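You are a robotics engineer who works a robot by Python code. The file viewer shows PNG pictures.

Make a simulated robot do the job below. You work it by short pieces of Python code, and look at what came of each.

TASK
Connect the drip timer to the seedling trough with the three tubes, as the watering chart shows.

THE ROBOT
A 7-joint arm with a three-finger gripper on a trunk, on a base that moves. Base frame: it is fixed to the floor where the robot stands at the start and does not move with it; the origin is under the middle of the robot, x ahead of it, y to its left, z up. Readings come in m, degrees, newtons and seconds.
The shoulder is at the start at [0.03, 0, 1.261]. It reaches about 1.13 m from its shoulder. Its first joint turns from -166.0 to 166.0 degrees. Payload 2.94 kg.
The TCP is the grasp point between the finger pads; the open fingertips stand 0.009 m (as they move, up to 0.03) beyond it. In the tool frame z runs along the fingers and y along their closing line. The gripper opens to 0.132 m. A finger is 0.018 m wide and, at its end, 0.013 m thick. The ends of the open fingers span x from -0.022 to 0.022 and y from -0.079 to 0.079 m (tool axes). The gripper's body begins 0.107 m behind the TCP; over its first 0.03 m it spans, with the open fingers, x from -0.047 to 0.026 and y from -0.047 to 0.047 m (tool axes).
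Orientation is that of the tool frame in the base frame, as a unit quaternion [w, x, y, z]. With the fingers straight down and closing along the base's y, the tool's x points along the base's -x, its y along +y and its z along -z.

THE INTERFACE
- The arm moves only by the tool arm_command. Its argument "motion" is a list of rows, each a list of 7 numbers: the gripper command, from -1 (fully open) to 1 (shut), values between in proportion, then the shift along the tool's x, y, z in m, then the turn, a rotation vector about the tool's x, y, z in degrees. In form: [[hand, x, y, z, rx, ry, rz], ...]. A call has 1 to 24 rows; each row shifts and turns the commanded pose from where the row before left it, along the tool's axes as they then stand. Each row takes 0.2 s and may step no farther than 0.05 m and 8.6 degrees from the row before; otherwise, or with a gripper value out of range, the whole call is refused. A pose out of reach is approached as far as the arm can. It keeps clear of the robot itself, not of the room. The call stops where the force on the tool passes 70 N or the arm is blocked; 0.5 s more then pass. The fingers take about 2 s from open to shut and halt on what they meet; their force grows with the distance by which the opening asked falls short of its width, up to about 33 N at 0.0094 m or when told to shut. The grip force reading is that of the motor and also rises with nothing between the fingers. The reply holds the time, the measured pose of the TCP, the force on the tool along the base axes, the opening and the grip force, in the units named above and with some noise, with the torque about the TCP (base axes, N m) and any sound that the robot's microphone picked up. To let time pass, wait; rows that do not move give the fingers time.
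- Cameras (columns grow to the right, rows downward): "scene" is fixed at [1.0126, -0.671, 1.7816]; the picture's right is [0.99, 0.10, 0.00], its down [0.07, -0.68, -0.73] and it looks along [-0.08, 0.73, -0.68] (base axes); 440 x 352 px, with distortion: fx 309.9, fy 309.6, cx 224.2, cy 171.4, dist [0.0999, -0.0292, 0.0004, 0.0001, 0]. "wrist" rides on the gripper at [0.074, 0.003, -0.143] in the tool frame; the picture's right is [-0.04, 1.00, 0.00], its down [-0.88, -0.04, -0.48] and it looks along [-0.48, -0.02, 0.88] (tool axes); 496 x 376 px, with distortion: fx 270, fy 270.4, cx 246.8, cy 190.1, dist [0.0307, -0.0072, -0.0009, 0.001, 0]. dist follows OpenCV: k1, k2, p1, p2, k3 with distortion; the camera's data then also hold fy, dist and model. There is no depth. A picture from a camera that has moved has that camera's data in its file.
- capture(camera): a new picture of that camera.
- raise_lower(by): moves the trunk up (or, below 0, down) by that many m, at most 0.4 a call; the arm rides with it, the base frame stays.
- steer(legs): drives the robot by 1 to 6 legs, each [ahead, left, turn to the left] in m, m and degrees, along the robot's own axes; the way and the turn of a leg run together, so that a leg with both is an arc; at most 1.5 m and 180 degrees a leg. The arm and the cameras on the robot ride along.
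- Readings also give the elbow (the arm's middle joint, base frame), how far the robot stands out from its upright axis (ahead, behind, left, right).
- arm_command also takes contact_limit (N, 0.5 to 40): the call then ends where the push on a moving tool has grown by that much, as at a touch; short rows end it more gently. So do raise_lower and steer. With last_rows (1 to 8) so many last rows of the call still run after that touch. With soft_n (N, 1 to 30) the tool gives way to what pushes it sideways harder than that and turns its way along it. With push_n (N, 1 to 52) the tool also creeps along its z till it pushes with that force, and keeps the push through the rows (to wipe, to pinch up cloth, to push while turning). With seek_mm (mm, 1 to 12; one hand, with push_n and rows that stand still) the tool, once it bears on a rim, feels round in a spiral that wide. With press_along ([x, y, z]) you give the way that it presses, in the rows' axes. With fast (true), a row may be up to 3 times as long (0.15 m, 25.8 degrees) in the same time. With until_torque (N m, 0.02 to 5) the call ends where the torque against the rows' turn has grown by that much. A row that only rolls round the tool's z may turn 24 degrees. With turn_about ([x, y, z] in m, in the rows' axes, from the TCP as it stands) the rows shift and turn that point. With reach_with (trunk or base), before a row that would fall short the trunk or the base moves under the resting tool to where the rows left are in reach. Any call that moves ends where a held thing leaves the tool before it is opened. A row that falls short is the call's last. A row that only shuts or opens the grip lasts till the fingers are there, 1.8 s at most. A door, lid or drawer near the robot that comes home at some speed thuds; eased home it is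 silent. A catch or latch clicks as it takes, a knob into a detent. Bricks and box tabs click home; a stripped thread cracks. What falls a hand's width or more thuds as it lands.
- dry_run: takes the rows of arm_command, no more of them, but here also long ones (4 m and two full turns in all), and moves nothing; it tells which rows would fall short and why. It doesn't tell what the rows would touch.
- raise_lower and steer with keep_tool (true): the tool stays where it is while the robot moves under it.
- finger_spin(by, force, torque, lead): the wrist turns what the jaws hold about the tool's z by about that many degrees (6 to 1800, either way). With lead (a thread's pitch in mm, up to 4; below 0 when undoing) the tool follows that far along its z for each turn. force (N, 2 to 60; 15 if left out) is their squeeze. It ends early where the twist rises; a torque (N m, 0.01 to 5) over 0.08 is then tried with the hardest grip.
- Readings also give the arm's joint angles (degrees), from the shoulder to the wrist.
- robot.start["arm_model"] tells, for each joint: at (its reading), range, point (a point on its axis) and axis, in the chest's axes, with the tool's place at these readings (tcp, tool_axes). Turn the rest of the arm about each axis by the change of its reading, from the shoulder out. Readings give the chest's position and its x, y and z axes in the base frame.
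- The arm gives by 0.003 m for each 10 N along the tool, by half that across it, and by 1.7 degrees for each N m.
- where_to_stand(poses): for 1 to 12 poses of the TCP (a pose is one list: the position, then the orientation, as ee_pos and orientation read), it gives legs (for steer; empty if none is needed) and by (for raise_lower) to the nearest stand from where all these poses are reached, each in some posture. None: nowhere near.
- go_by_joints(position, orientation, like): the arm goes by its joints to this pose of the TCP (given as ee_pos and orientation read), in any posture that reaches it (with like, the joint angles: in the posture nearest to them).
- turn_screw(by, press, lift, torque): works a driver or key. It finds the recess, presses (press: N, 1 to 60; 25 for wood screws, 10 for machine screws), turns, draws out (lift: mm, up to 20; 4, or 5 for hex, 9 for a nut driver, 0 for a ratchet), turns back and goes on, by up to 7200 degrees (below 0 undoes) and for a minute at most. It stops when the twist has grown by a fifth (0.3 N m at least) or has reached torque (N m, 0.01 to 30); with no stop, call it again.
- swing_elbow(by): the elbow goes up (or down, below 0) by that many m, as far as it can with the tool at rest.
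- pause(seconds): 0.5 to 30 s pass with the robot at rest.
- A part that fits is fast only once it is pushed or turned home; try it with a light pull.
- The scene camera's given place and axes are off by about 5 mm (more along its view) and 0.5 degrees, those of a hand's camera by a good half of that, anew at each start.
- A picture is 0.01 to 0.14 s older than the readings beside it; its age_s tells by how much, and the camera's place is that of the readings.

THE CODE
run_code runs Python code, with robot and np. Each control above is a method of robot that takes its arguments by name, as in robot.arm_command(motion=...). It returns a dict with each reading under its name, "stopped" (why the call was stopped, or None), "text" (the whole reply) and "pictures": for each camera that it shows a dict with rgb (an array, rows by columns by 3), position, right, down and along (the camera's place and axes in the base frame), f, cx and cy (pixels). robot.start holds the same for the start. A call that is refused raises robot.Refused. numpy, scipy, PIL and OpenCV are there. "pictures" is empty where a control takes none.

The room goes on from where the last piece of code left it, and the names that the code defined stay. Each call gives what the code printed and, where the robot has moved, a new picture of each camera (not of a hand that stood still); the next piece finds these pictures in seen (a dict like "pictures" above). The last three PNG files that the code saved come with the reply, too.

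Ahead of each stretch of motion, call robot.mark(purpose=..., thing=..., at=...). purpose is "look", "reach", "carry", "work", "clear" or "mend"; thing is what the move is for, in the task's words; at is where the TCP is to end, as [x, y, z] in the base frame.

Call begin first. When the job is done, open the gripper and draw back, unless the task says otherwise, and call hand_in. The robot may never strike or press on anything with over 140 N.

Request:
begin()

```text
The code runs in /workdir/runs/start0.
clock: 0.0
ee_pos: [0.4945, -0.0578, 1.2993]
orientation: [-0.001, 0.0, 1.0, 0.0]
wrist_force: [0.0, -0.2, 0.2]
wrist_torque: [-0.02, -0.02, 0.0]
opening: 0.1319
grip_force: 0.1
joint angles: [7.2, -2.8, 12.9, 103.7, 0.0, 66.1, -7.2]
elbow: [0.0989, -0.0098, 1.6983]
trunk travel left (down, up): [-0.325, 0.215]
robot x, y, heading: [0.0004, 0.0003, -0.1]
stands out: [0.546, 0.27, 0.285, 0.27]
chest position: [0.003, 0.0009, 1.2596]
chest axes: [[1.0, 0.0, -0.0033], [0.0, 1.0, -0.0006], [0.0033, 0.0006, 1.0]]
at 0 s; pictures: scene, wrist
```

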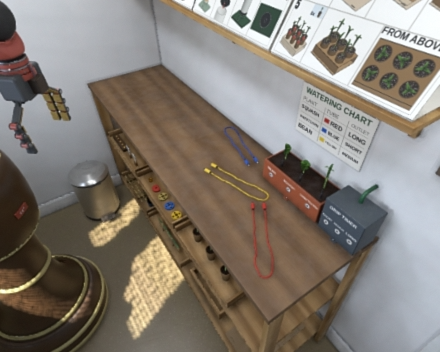

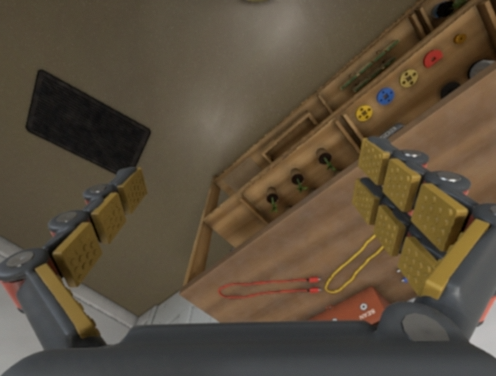

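```python
import numpy as np, cv2
from PIL import Image
s=robot.start
for k,v in s.items():
    if k not in('pictures',): print(k,v)
for c,p in s['pictures'].items():
    print(c,{k:v for k,v in p.items() if k!='rgb'})
def up(img,name,box=None,k=3):
    im=Image.fromarray(img)
    if box: im=im.crop(box)
    im=im.resize((int(im.width*k),int(im.height*k)),Image.BICUBIC); im.save(name)
up(s['pictures']['scene']['rgb'],'a.png',None,3)
up(s['pictures']['scene']['rgb'],'b.png',(190,70,410,290),6)
up(s['pictures']['wrist']['rgb'],'c.png',None,3)
```

```text
stopped None
text clock: 0.0
ee_pos: [0.4945, -0.0578, 1.2993]
orientation: [-0.001, 0.0, 1.0, 0.0]
wrist_force: [0.0, -0.2, 0.2]
wrist_torque: [-0.02, -0.02, 0.0]
opening: 0.1319
grip_force: 0.1
joint angles: [7.2, -2.8, 12.9, 103.7, 0.0, 66.1, -7.2]
elbow: [0.0989, -0.0098, 1.6983]
trunk travel left (down, up): [-0.325, 0.215]
robot x, y, heading: [0.0004, 0.0003, -0.1]
stands out: [0.546, 0.27, 0.285, 0.27]
chest position: [0.003, 0.0009, 1.2596]
chest axes: [[1.0, 0.0, -0.0033], [0.0, 1.0, -0.0006], [0.0033, 0.0006, 1.0]]
clock 0.0
ee_pos [0.4945, -0.0578, 1.2993]
orientation [-0.001, 0.0, 1.0, 0.0]
wrist_force [0.0, -0.2, 0.2]
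wrist_torque [-0.02, -0.02, 0.0]
opening 0.1319
grip_force 0.1
joint angles [7.2, -2.8, 12.9, 103.7, 0.0, 66.1, -7.2]
elbow [0.0989, -0.0098, 1.6983]
trunk travel left (down, up) [-0.325, 0.215]
robot x, y, heading [0.0004, 0.0003, -0.1]
stands out [0.546, 0.27, 0.285, 0.27]
chest position [0.003, 0.0009, 1.2596]
chest axes [[1.0, 0.0, -0.0033], [0.0, 1.0, -0.0006], [0.0033, 0.0006, 1.0]]
arm_model {'at': [7.23, -2.78, 12.88, 103.68, 0.01, 66.08, -7.23], 'range': [[-164.0, 164.0], [-84.0, 118.0], [-26.0, 95.0], [2.0, 147.0], [-164.0, 164.0], [-115.0, 115.0], [-172.0, 172.0]], 'point': [[0.0265, -0.0007, -0.1768], [0.0259, -0.0008, 0.0012], [0.0144, 0.0004, 0.2245], [0.0932, -0.0098, 0.4375], [0.2298, -0.0271, 0.4227], [0.485, -0.0593, 0.3104], [0.4854, -0.0593, 0.2404]], 'axis': [[0.0033, 0.0006, -1.0], [0.1258, 0.9921, 0.001], [0.1258, 0.9921, 0.001], [0.1258, 0.9921, 0.001], [0.9091, -0.1149, -0.4004], [0.1259, 0.992, 0.0012], [0.0056, 0.0005, -1.0]], 'slides': [False, False, False, False, False, False, False], 'tcp': [0.4865, -0.0592, 0.0424], 'tool_axes': [[-1.0, 0.0, -0.0056], [0.0, 1.0, 0.0005], [0.0056, 0.0005, -1.0]]}
scene {'position': array([ 1.0126, -0.671 ,  1.7816]), 'right': array([0.9947, 0.1031, 0.    ]), 'down': array([ 0.0704, -0.6791, -0.7306]), 'along': array([-0.0753,  0.7267, -0.6828]), 'f': 309.9, 'cx': 224.2, 'cy': 171.4, 'fy': 309.6, 'dist': array([ 0.0999, -0.0292,  0.0004,  0.0001,  0.    ]), 'model': 'radial', 'age_s': 0.046}
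wrist {'position': array([ 0.4208, -0.0542,  1.4421]), 'right': array([ 4.390e-02,  9.991e-01, -5.000e-04]), 'down': array([ 0.8788, -0.0383,  0.4756]), 'along': array([ 0.4751, -0.0212, -0.8796]), 'f': 270.0, 'cx': 246.8, 'cy': 190.1, 'fy': 270.4, 'dist': array([ 0.0307, -0.0072, -0.0009,  0.001 ,  0.    ]), 'model': 'radial', 'age_s': 0.026}
at 0 s; pictures: a.png, b.png, c.png
```

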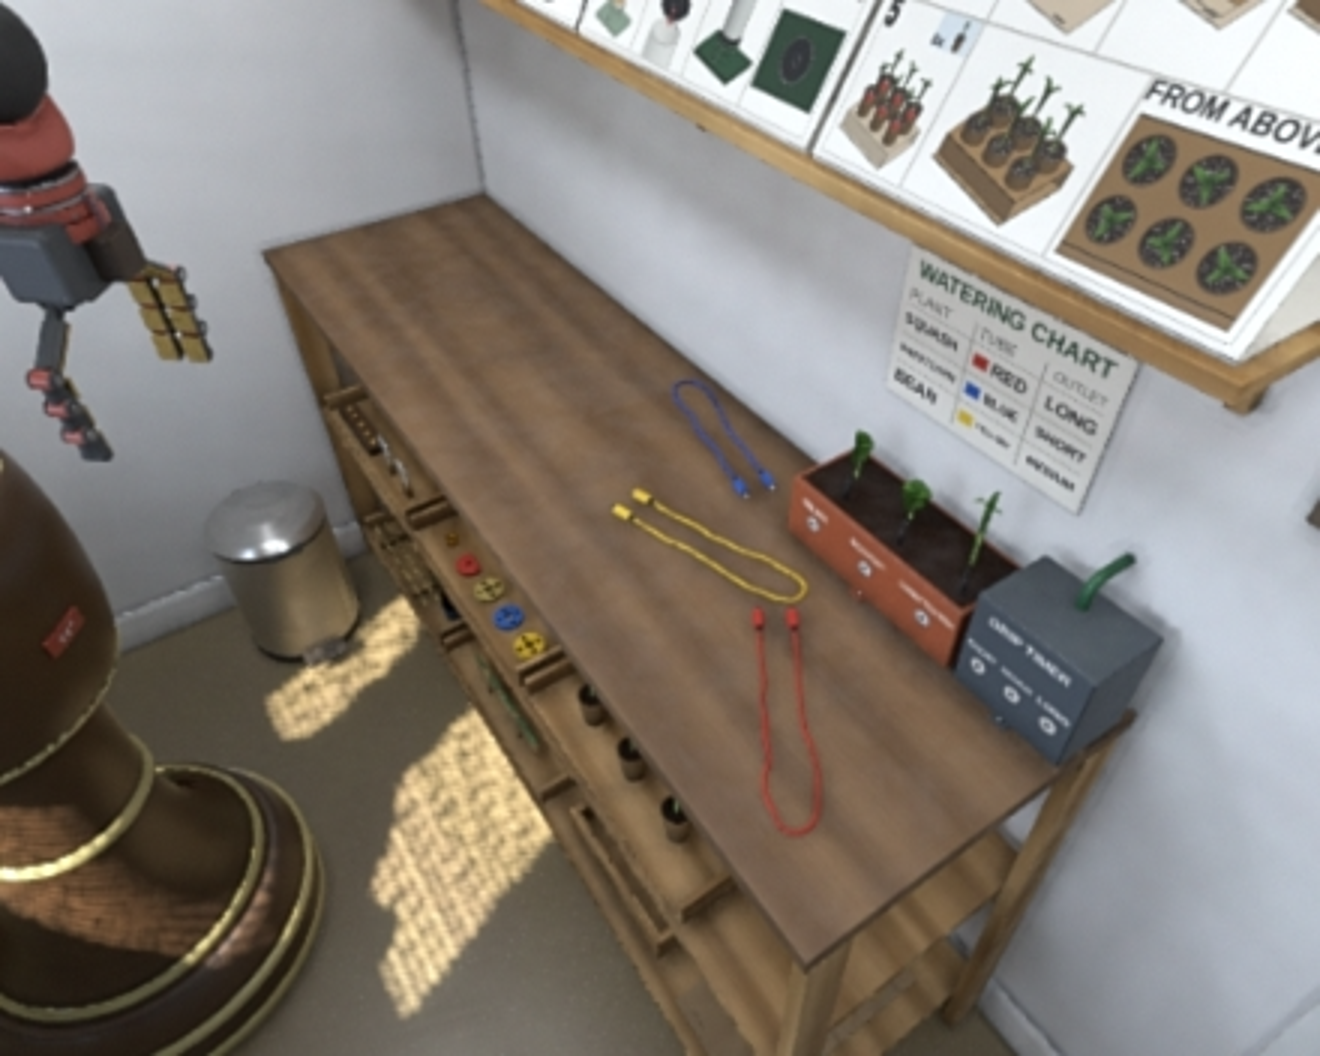

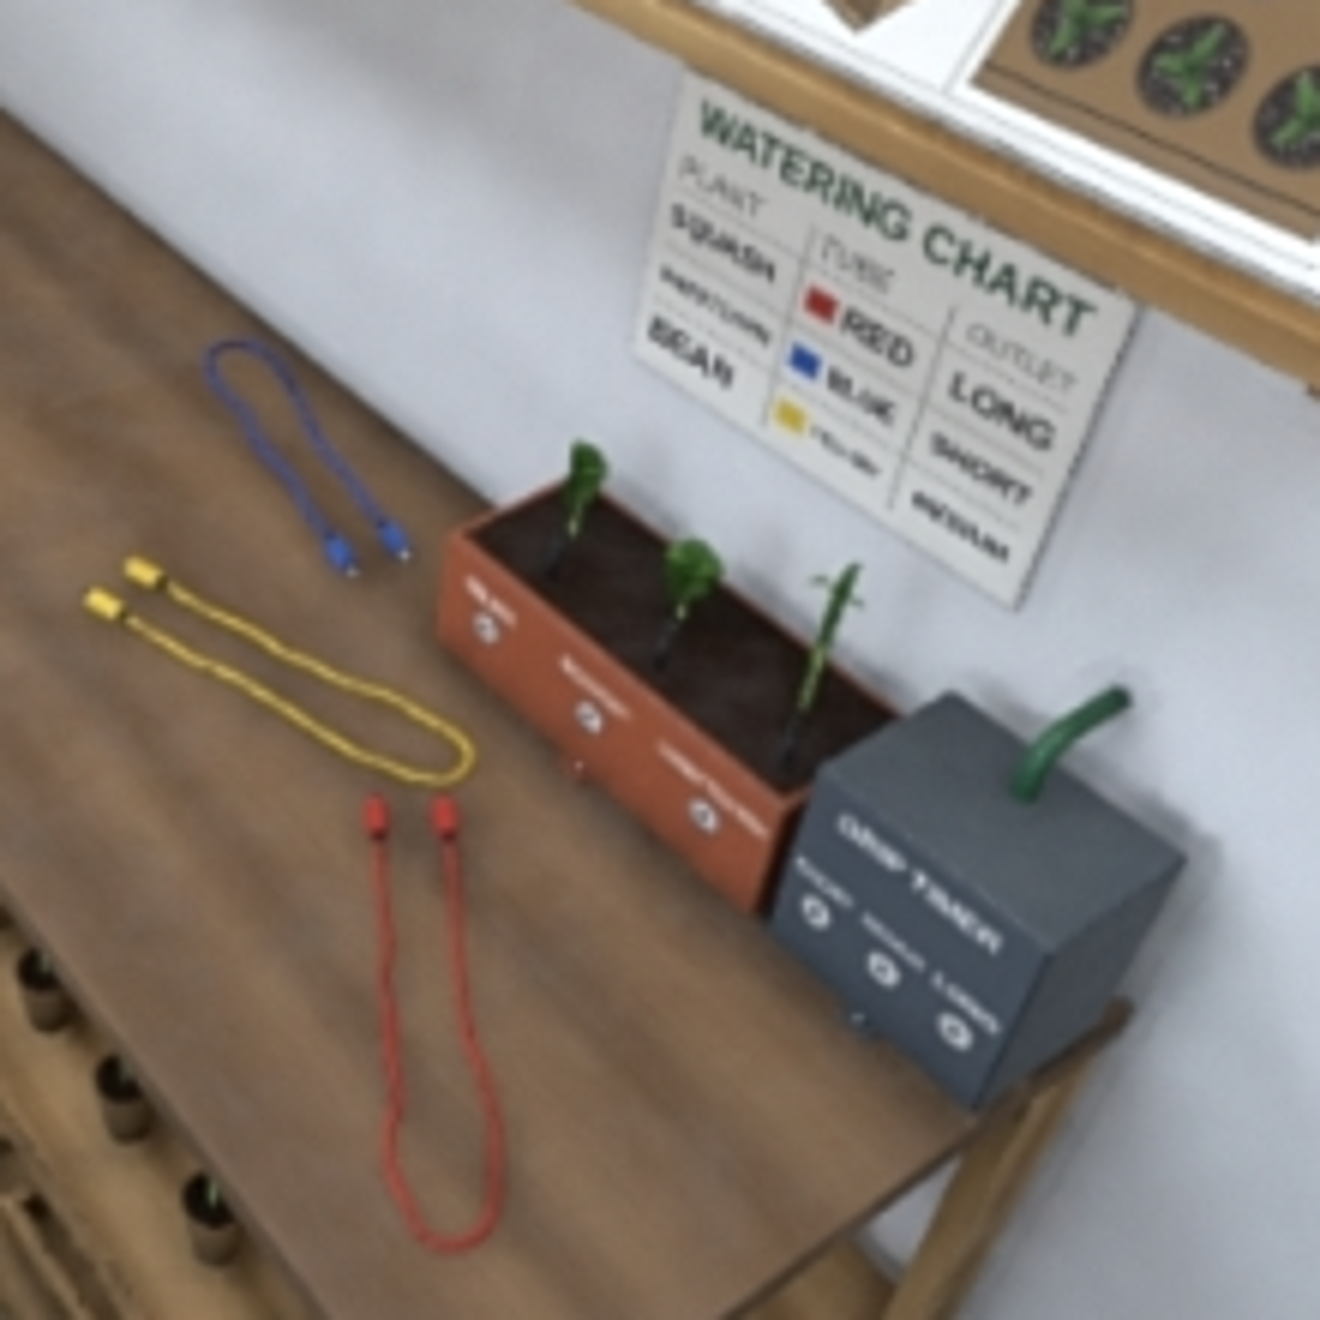

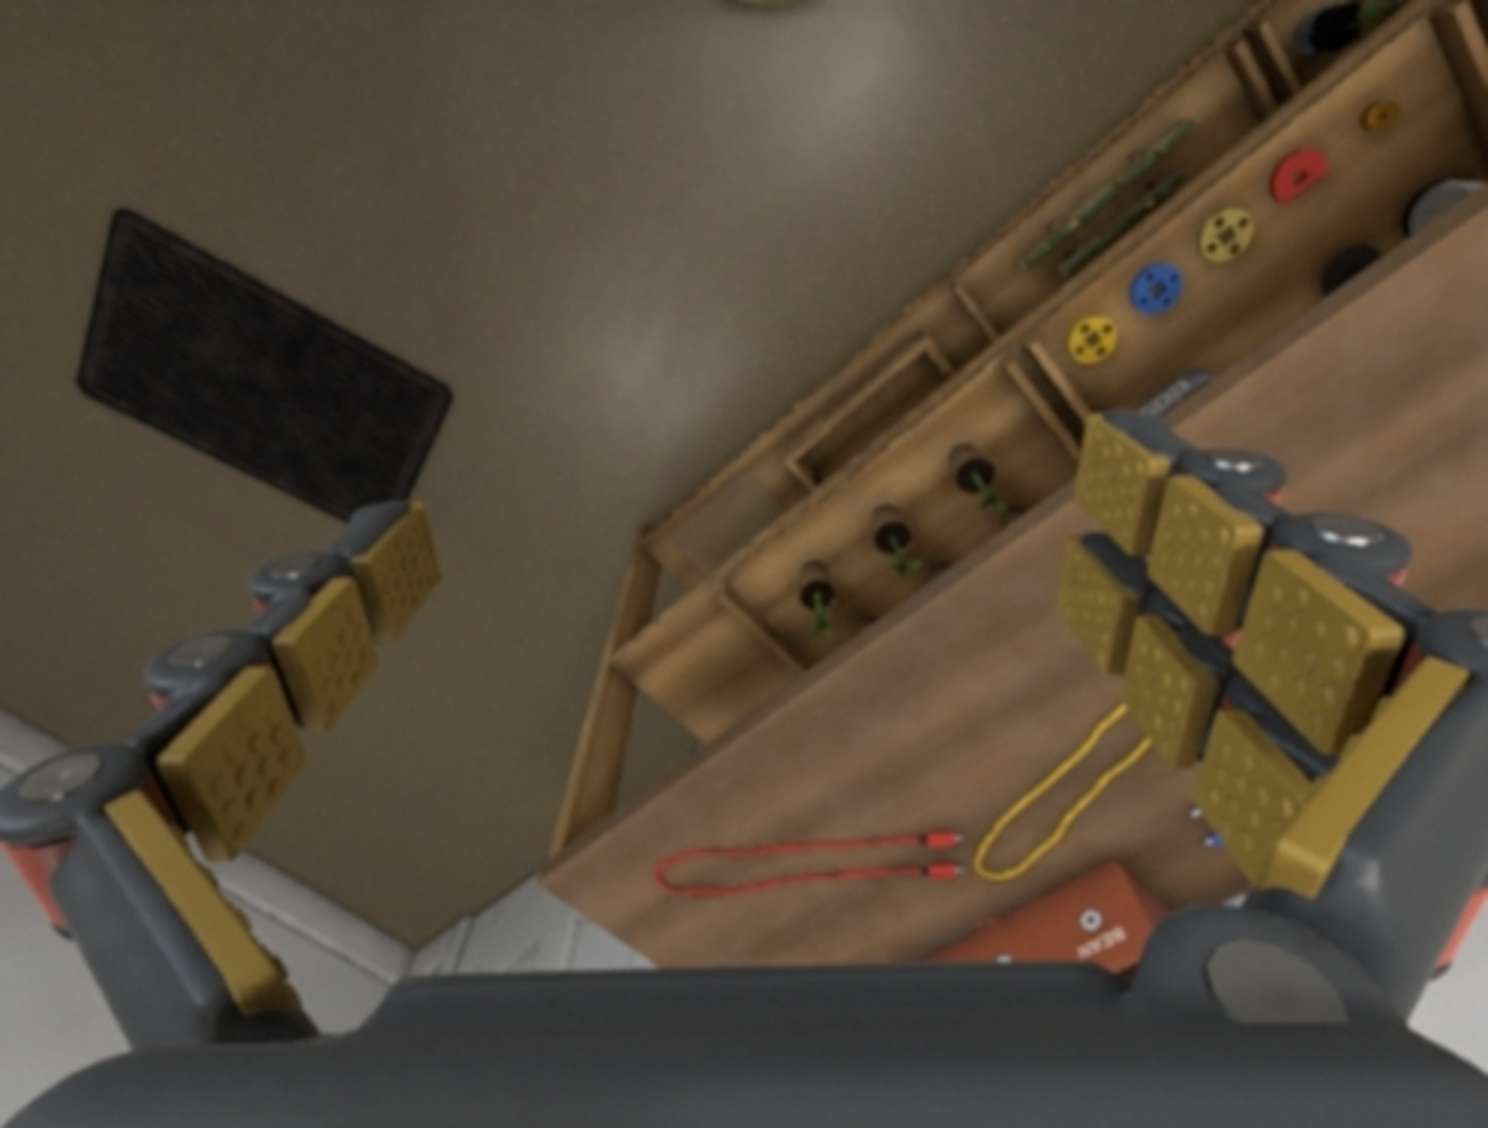

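```python
def avg(cam,n=8):
    ps=[robot.capture(camera=cam)['pictures'][cam] for i in range(n)]
    p=dict(ps[-1]); p['rgb']=np.mean([q['rgb'].astype(float) for q in ps],0).round().astype(np.uint8)
    for k in('position','right','down','along'): p[k]=np.mean([q[k] for q in ps],0)
    return p
def K(p): return np.array([[p['f'],0,p['cx']],[0,p['fy'],p['cy']],[0,0,1.]])
def Rm(p): return np.array([p['right'],p['down'],p['along']])
def ray(p,uv):
    n=cv2.undistortPoints(np.array([[uv]],float),K(p),np.array(p['dist']))[0,0]
    d=Rm(p).T@np.array([n[0],n[1],1]); return np.array(p['position']),d/np.linalg.norm(d)
def proj(p,X):
    X=np.atleast_2d(np.array(X,float)); c=(X-p['position'])@Rm(p).T
    return cv2.projectPoints(c,np.zeros(3),np.zeros(3),K(p),np.array(p['dist']))[0][:,0]
def tri(*obs):
    A=np.zeros((3,3));b=np.zeros(3);rs=[]
    for p,uv in obs:
        o,d=ray(p,uv);M=np.eye(3)-np.outer(d,d);A+=M;b+=M@o;rs.append((o,M))
    X=np.linalg.solve(A,b);return X,[round(float(np.linalg.norm(M@(X-o))),4) for o,M in rs]
def onz(p,uv,z):
    o,d=ray(p,uv);return o+d*(z-o[2])/d[2]
def zoom(p,box,k,name,grid=10):
    img=p['rgb'] if isinstance(p,dict) else p
    x0,y0,x1,y1=box
    im=cv2.resize(img[y0:y1,x0:x1],None,fx=k,fy=k,interpolation=cv2.INTER_CUBIC).copy()
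    if grid:
      for x in range(-(-x0//grid)*grid,x1,grid):
        X=int((x-x0+.5)*k);cv2.line(im,(X,0),(X,10),(255,255,0),1);cv2.putText(im,str(x),(X-12,22),0,.4,(255,255,0),1)
      for y in range(-(-y0//grid)*grid,y1,grid):
        Y=int((y-y0+.5)*k);cv2.line(im,(0,Y),(10,Y),(255,255,0),1);cv2.putText(im,str(y),(12,Y+4),0,.4,(255,255,0),1)
    Image.fromarray(im).save(name)
S0=avg('scene',12);W0=avg('wrist',12)
zoom(S0,(285,70,390,180),10,'a.png')
zoom(S0,(195,115,395,285),7,'b.png')
zoom(W0,(170,220,430,330),6,'c.png')
print(robot.capture(camera='scene')['text'])
```

```text
taken
at 0 s; pictures: a.png, b.png, c.png
```

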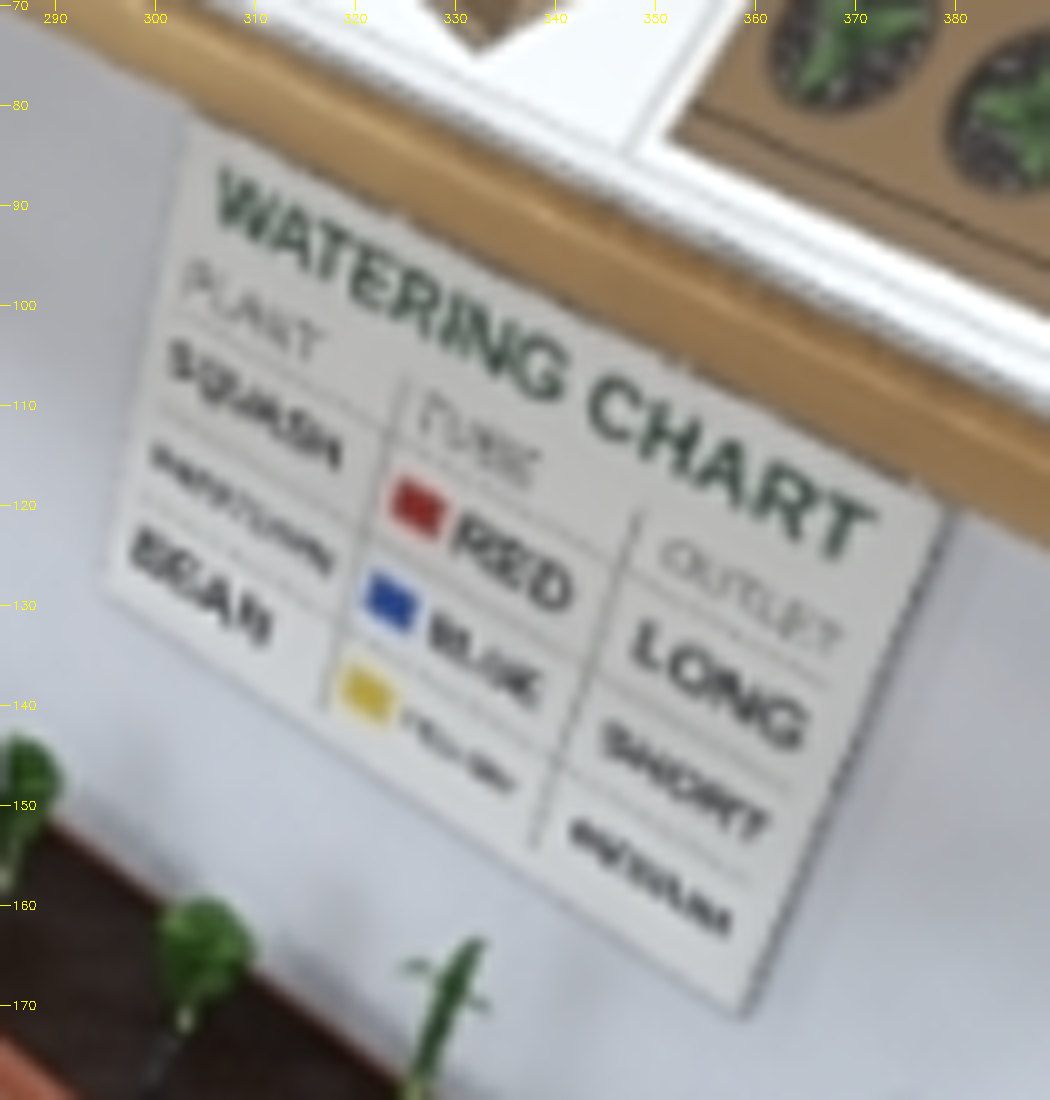

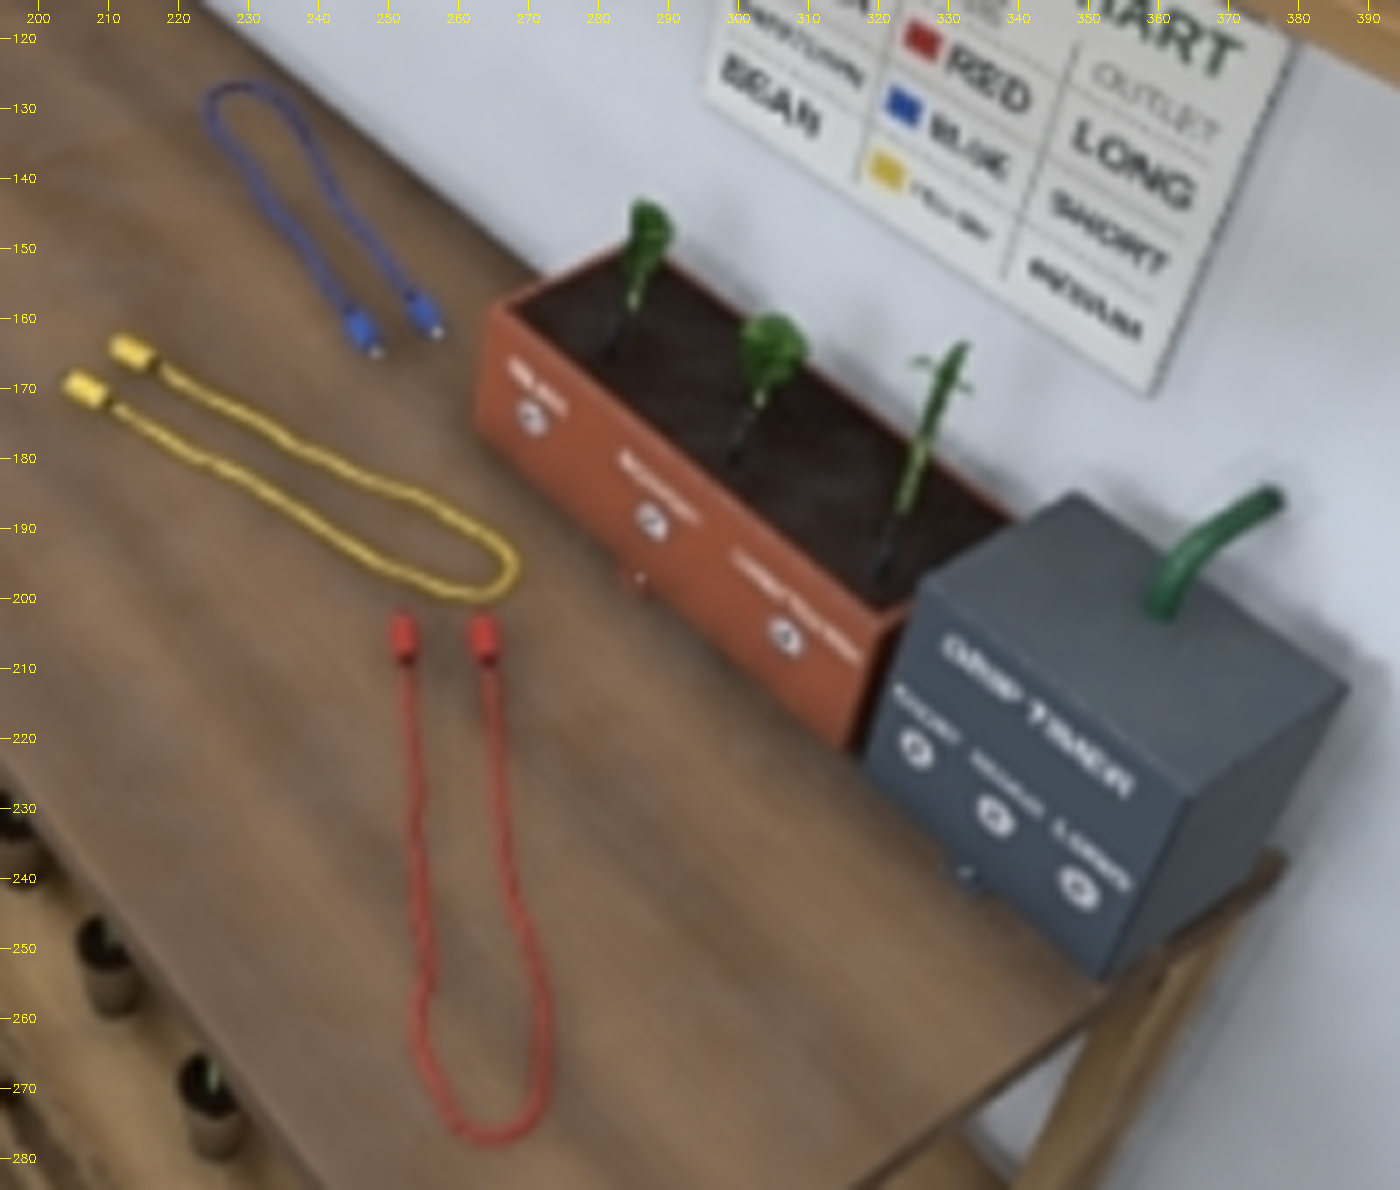

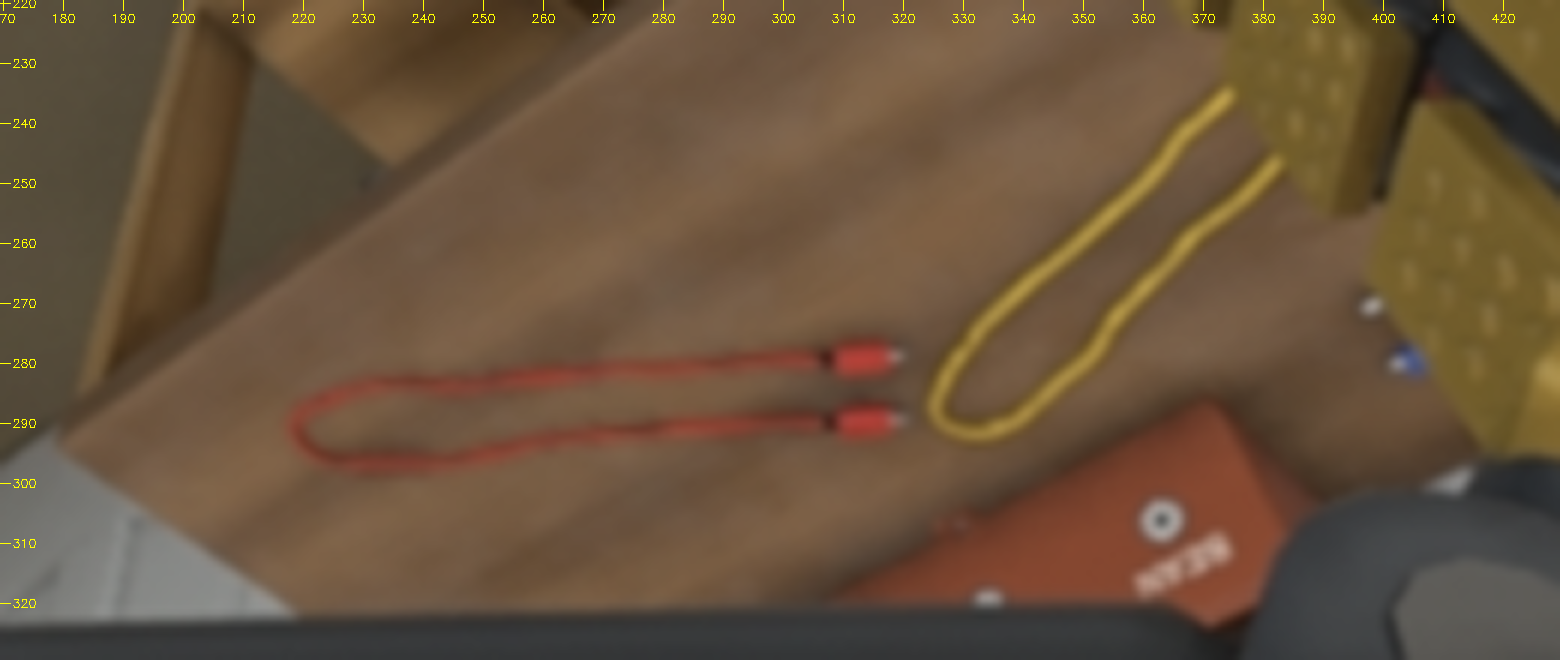

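```python
np.set_printoptions(precision=4,suppress=True)
print('redA',tri((S0,(252.2,205.3)),(W0,(313.3,279.2))))
print('redB',tri((S0,(263.6,205.3)),(W0,(313.5,289.7))))
print('bean',tri((S0,(270.7,174.2)),(W0,(363,306.2))))
print('corner',tri((S0,(268.8,322)),(W0,(179,292.5))))
print('troughcorner',tri((S0,(262.5,176)),(W0,(371,286))))
print('bluetipA',tri((S0,(248.3,164.7)),(W0,(398,270.3))))
print('bluetipB',tri((S0,(257,162)),(W0,(402.3,280))))
print('redloop',tri((S0,(265,277.3)),(W0,(219,291))))
for z in (0.78,):
  for n,uv in dict(c1=(268.8,322),c2=(88,83.5),c3=(161,64.5),c4=(378,237),tr1=(262.5,176),tr2=(315,222),ti1=(318,225),ti2=(352,255),ya=(206.7,170),yb=(213.3,165),ba=(246,161.5),bb=(255,159)).items():
    print(n,onz(S0,uv,z))
```

```text
redA (array([1.0375, 0.1161, 0.8693]), [0.0038, 0.0038])
redB (array([1.0808, 0.1198, 0.8698]), [0.0041, 0.0041])
bean (array([1.1051, 0.2535, 0.911 ]), [0.0036, 0.0036])
corner (array([ 1.0994, -0.2946,  0.8477]), [0.0034, 0.0034])
troughcorner (array([1.0758, 0.2895, 0.8643]), [0.0029, 0.0029])
bluetipA (array([1.0126, 0.3535, 0.8663]), [0.0026, 0.0026])
bluetipB (array([1.0501, 0.3732, 0.8679]), [0.003, 0.003])
redloop (array([ 1.0879, -0.1668,  0.8576]), [0.0036, 0.0036])
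c1 [ 1.1079 -0.2641  0.78  ]
c2 [-0.0761  1.1457  0.78  ]
c3 [0.3222 1.4912 0.78  ]
c4 [1.5178 0.0936 0.78  ]
tr1 [1.0826 0.3822 0.78  ]
tr2 [1.2932 0.1379 0.78  ]
ti1 [1.3032 0.1242 0.78  ]
ti2 [1.4068 0.0025 0.78  ]
ya [0.8184 0.3961 0.78  ]
yb [0.845  0.4347 0.78  ]
ba [1.001  0.4767 0.78  ]
bb [1.0442 0.5    0.78  ]
at 0 s; pictures: none, as the robot has not moved
```

```python
z=0.86
P={}
for n,uv in dict(c1=(268.8,322),c2=(88,83.5),c3=(161,64.5),c4=(378,237),tr1=(262.5,176),tr2=(315,222),ti1=(318,225),ti2=(352,255),ya=(206.7,170),yb=(213.3,165),ba=(246,161.5),bb=(255,159),ra=(252.2,205.3),rb=(263.6,205.3)).items():
    P[n]=onz(S0,uv,z+(0.008 if n[0] in 'ybr' else 0));print(n,P[n])
for a,b in(('c2','c1'),('c3','c4'),('tr1','tr2'),('ti1','ti2'),('tr1','ti2'),('c1','c4'),('c2','c3')):
    d=P[b]-P[a];print(a,b,np.degrees(np.arctan2(d[1],d[0])),np.linalg.norm(d))
def onplane(p,uv,P0,n):
    o,d=ray(p,uv);return o+d*((P0-o)@n)/(d@n)
d=P['ti2']-P['tr1'];d/=np.linalg.norm(d);n=np.array([-d[1],d[0],0]);print(d,n)
for k,uv in dict(bean=(270.7,174.2),squash=(287.7,189),corn=(306.7,205.5),short=(325.5,221.5),med=(336.5,231),long=(348.6,241.3),trtop=(265.5,159),titop=(326.5,198),titop2=(364.5,228)).items():
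    print(k,onplane(S0,uv,P['tr1'],n))
# top-down rectification
def topdown(p,x0,x1,y0,y1,z,res=0.001):
    xs=np.arange(x0,x1,res);ys=np.arange(y1,y0,-res)
    X,Y=np.meshgrid(xs,ys);pts=np.stack([X.ravel(),Y.ravel(),np.full(X.size,z)],1)
    uv=proj(p,pts).reshape(X.shape+(2,)).astype(np.float32)
    return cv2.remap(p['rgb'],uv[...,0],uv[...,1],cv2.INTER_CUBIC)
im=topdown(S0,0.4,1.6,-0.4,0.8,0.865).copy()
for x in np.arange(0.4,1.6,.1):
    cv2.putText(im,'%.1f'%x,(int((x-.4)*1000),15),0,.5,(255,255,0),1)
    for y in np.arange(-.4,.8,.1): cv2.circle(im,(int(round((x-.4)*1000)),int(round((.8-y)*1000))),2,(255,255,0),-1)
for y in np.arange(-.4,.8,.1): cv2.putText(im,'%.1f'%y,(0,int((.8-y)*1000)),0,.5,(255,255,0),1)
Image.fromarray(im).save('a.png')
```

```text
c1 [ 1.1003 -0.2966  0.86  ]
c2 [0.0109 1.0006 0.86  ]
c3 [0.3774 1.3185 0.86  ]
c4 [1.4775 0.0325 0.86  ]
tr1 [1.077  0.2981 0.86  ]
tr2 [1.2708 0.0733 0.86  ]
ti1 [1.28   0.0607 0.86  ]
ti2 [ 1.3753 -0.0513  0.86  ]
ya [0.8354 0.3024 0.868 ]
yb [0.8597 0.3376 0.868 ]
ba [1.002  0.3759 0.868 ]
bb [1.0414 0.3971 0.868 ]
ra [1.039  0.1218 0.868 ]
rb [1.0827 0.1265 0.868 ]
c2 c1 -49.9755345276795 1.6940168590297762
c3 c4 -49.454053961652846 1.6923028205502544
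tr1 tr2 -49.23187754561612 0.2967705591266742
ti1 ti2 -49.58564478859265 0.1470713066036456
tr1 ti2 -49.505552541370676 0.45934244099326815
c1 c4 41.11175504014078 0.5005807237905927
c2 c3 40.93560500252567 0.4851495638663234
[ 0.6494 -0.7605  0.    ] [0.7605 0.6494 0.    ]
bean [1.1068 0.2631 0.9066]
squash [1.1718 0.1871 0.9056]
corn [1.2369 0.1108 0.9045]
short [1.2944 0.0434 0.9049]
med [1.3255 0.0071 0.9044]
long [ 1.3574 -0.0302  0.9045]
trtop [1.0807 0.2937 0.9601]
titop [1.2789 0.0616 1.005 ]
titop2 [ 1.3737 -0.0494  1.0047]
at 0 s; pictures: a.png
```

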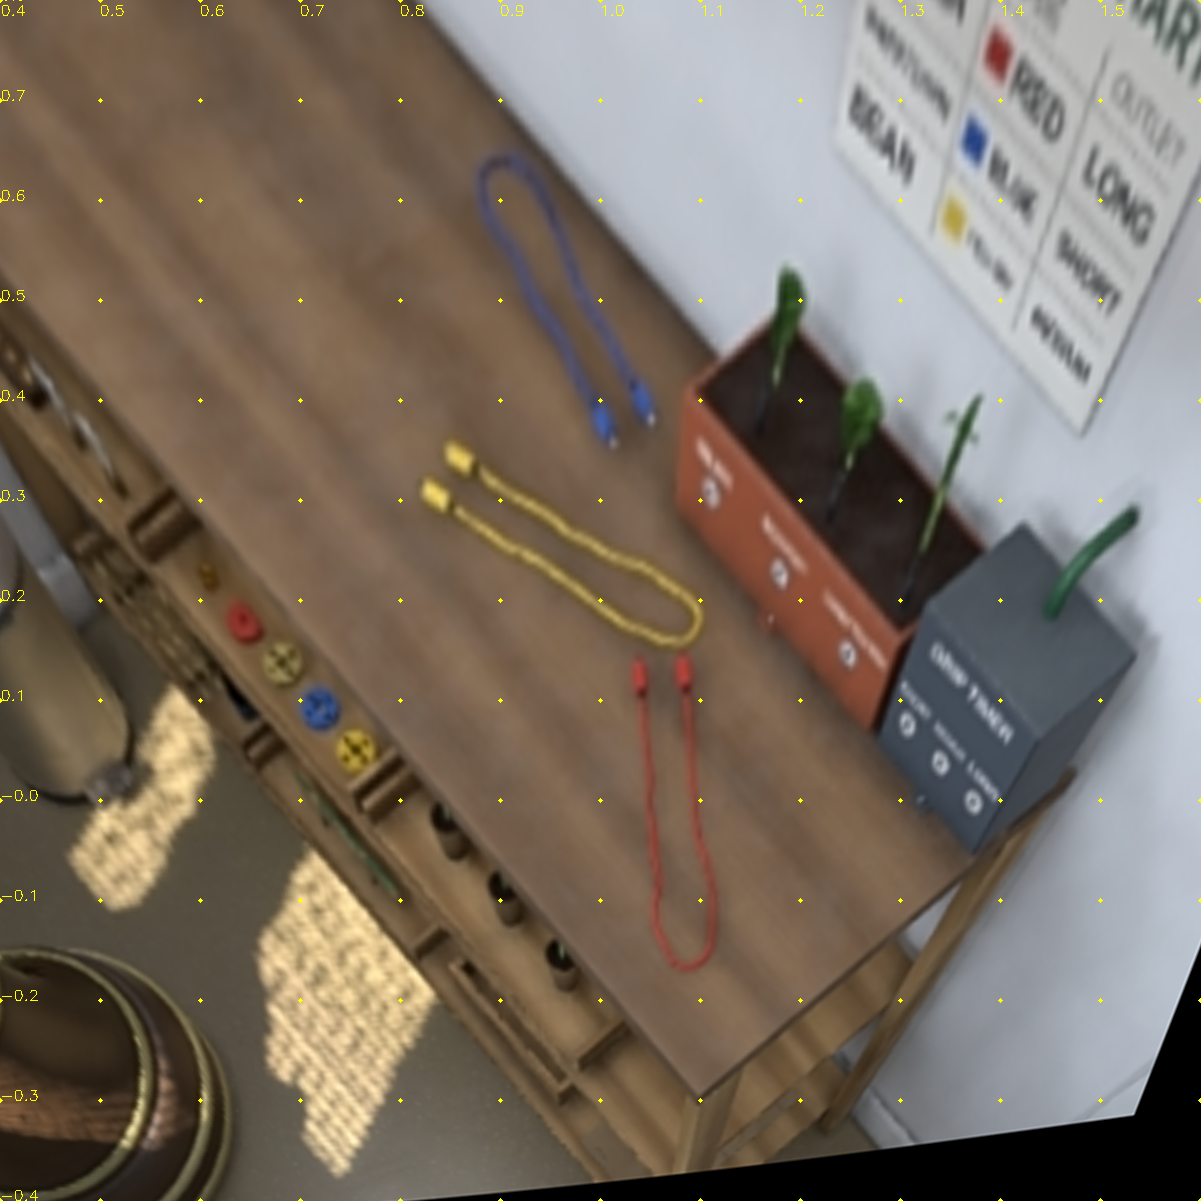

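```python
TH=np.radians(40.5)
V=np.array([np.cos(TH),np.sin(TH),0]);U=np.array([np.sin(TH),-np.cos(TH),0]);Z=np.array([0,0,1.])
def B(X): X=np.array(X);return np.array([X@U,X@V,X[2]])
def Wd(u,v,z): return u*U+v*V+z*Z
for uv in [(41,70),(151,131),(26,128),(135,180)]: print('mat',onz(W0,uv,0),B(onz(W0,uv,0)))
print('cam',B(S0['position']))
for v in (1.145,1.05,1.0,0.95,0.9):
    print(v,[B(onplane(S0,uv,v*V,V)) for uv in [(303,80),(380,121),(413,131)]])
for uv in [(295,128),(359,171.5)]: print('chart',B(onplane(S0,uv,1.145*V,V)))
# low shelves front edges, both cameras
print('gear yellow',B(tri((S0,(176,215)),(W0,(364,113)))[0]),'gear red',B(tri((S0,(156,188)),(W0,(433,58)))[0]))
for k in P: print(k,B(P[k]))
print(Wd(0.6,0.29,0))
```

```text
mat [ 0.4997 -1.0539  0.    ] [ 1.126  -0.3045  0.    ]
mat [ 0.8149 -0.591   0.    ] [0.9786 0.2358 0.    ]
mat [ 0.7743 -1.2485 -0.    ] [ 1.4523 -0.222  -0.    ]
mat [ 1.1032 -0.7485  0.    ] [1.2856 0.3527 0.    ]
cam [1.1679 0.3342 1.7816]
1.145 [array([0.4799, 1.145 , 1.2624]), array([0.7881, 1.145 , 1.2597]), array([0.8795, 1.145 , 1.2775])]
1.05 [array([0.5605, 1.05  , 1.3232]), array([0.8326, 1.05  , 1.3209]), array([0.9133, 1.05  , 1.3365])]
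1.0 [array([0.6029, 1.    , 1.3552]), array([0.856 , 1.    , 1.3531]), array([0.9311, 1.    , 1.3676])]
0.95 [array([0.6453, 0.95  , 1.3873]), array([0.8794, 0.95  , 1.3852]), array([0.9488, 0.95  , 1.3987])]
0.9 [array([0.6878, 0.9   , 1.4193]), array([0.9028, 0.9   , 1.4174]), array([0.9666, 0.9   , 1.4298])]
chart [0.4863 1.145  1.0628]
chart [0.7885 1.145  1.0593]
gear yellow [0.1652 0.716  0.4915] gear red [-0.0789  0.7167  0.4879]
c1 [0.9402 0.644  0.86  ]
c2 [-0.7538  0.6581  0.86  ]
c3 [-0.7575  1.1432  0.86  ]
c4 [0.9348 1.1446 0.86  ]
tr1 [0.4728 1.0125 0.86  ]
tr2 [0.7696 1.0139 0.86  ]
ti1 [0.7851 1.0127 0.86  ]
ti2 [0.9322 1.0125 0.86  ]
ya [0.3126 0.8316 0.868 ]
yb [0.3016 0.873  0.868 ]
ba [0.365  1.0061 0.868 ]
bb [0.3744 1.0498 0.868 ]
ra [0.5822 0.8692 0.868 ]
rb [0.607  0.9054 0.868 ]
[ 0.6102 -0.2679  0.    ]
at 0 s; pictures: none, as the robot has not moved
```

```python
g=Wd(0.6,0.29,0)[:2]
th=TH
Vm=np.array([[np.sin(th)/th,-(1-np.cos(th))/th],[(1-np.cos(th))/th,np.sin(th)/th]])
tw=np.linalg.solve(Vm,g);print(tw)
robot.mark(purpose='reach',thing='red tube',at=list(Wd(0.658,0.785,1.3)))
r=robot.steer(legs=[[float(tw[0]),float(tw[1]),40.5]])
print(r['text']);print(B(r['ee_pos']))
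```

```text
[ 0.4899 -0.4723]
clock: 4.3
ee_pos: [1.039, 0.0033, 1.2974]
orientation: [-0.001, -0.341, 0.94, 0.0]
wrist_force: [0.3, 0.4, 0.6]
wrist_torque: [0.02, 0.05, -0.03]
opening: 0.1319
grip_force: 0.1
joint angles: [7.2, -2.9, 12.9, 103.8, 0.0, 66.1, -7.2]
elbow: [0.7046, -0.2124, 1.6992]
trunk travel left (down, up): [-0.325, 0.215]
robot x, y, heading: [0.6217, -0.2735, 40.0]
stands out: [0.547, 0.29, 0.284, 0.27]
chest position: [0.6285, -0.2671, 1.2596]
chest axes: [[0.7674, 0.6412, -0.0048], [-0.6412, 0.7674, 0.0004], [0.004, 0.0028, 1.0]]
[0.6723 0.7922 1.2974]
at 4 s; pictures: scene, wrist
```

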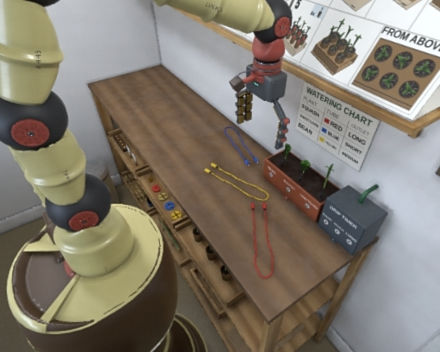

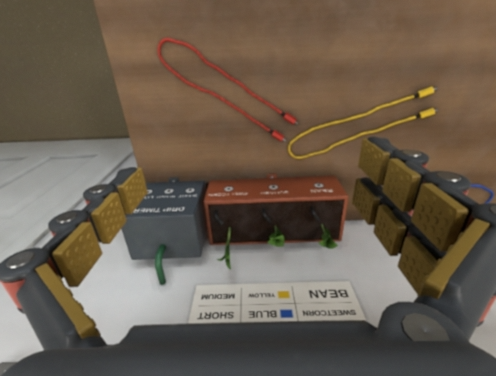

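```python
W1=avg('wrist',12);S1=avg('scene',8)
im=W1['rgb'][165:330,115:370][::-1,::-1]
up(np.ascontiguousarray(im),'a.png',None,6)
zoom(W1,(255,75,445,205),8,'b.png')
zoom(W1,(135,165,355,225),7,'c.png')
print(W1['position'],B(W1['position']))
```

```text
[ 0.9825 -0.0418  1.441 ] [0.6699 0.72   1.441 ]
at 4 s; pictures: a.png, b.png, c.png
```

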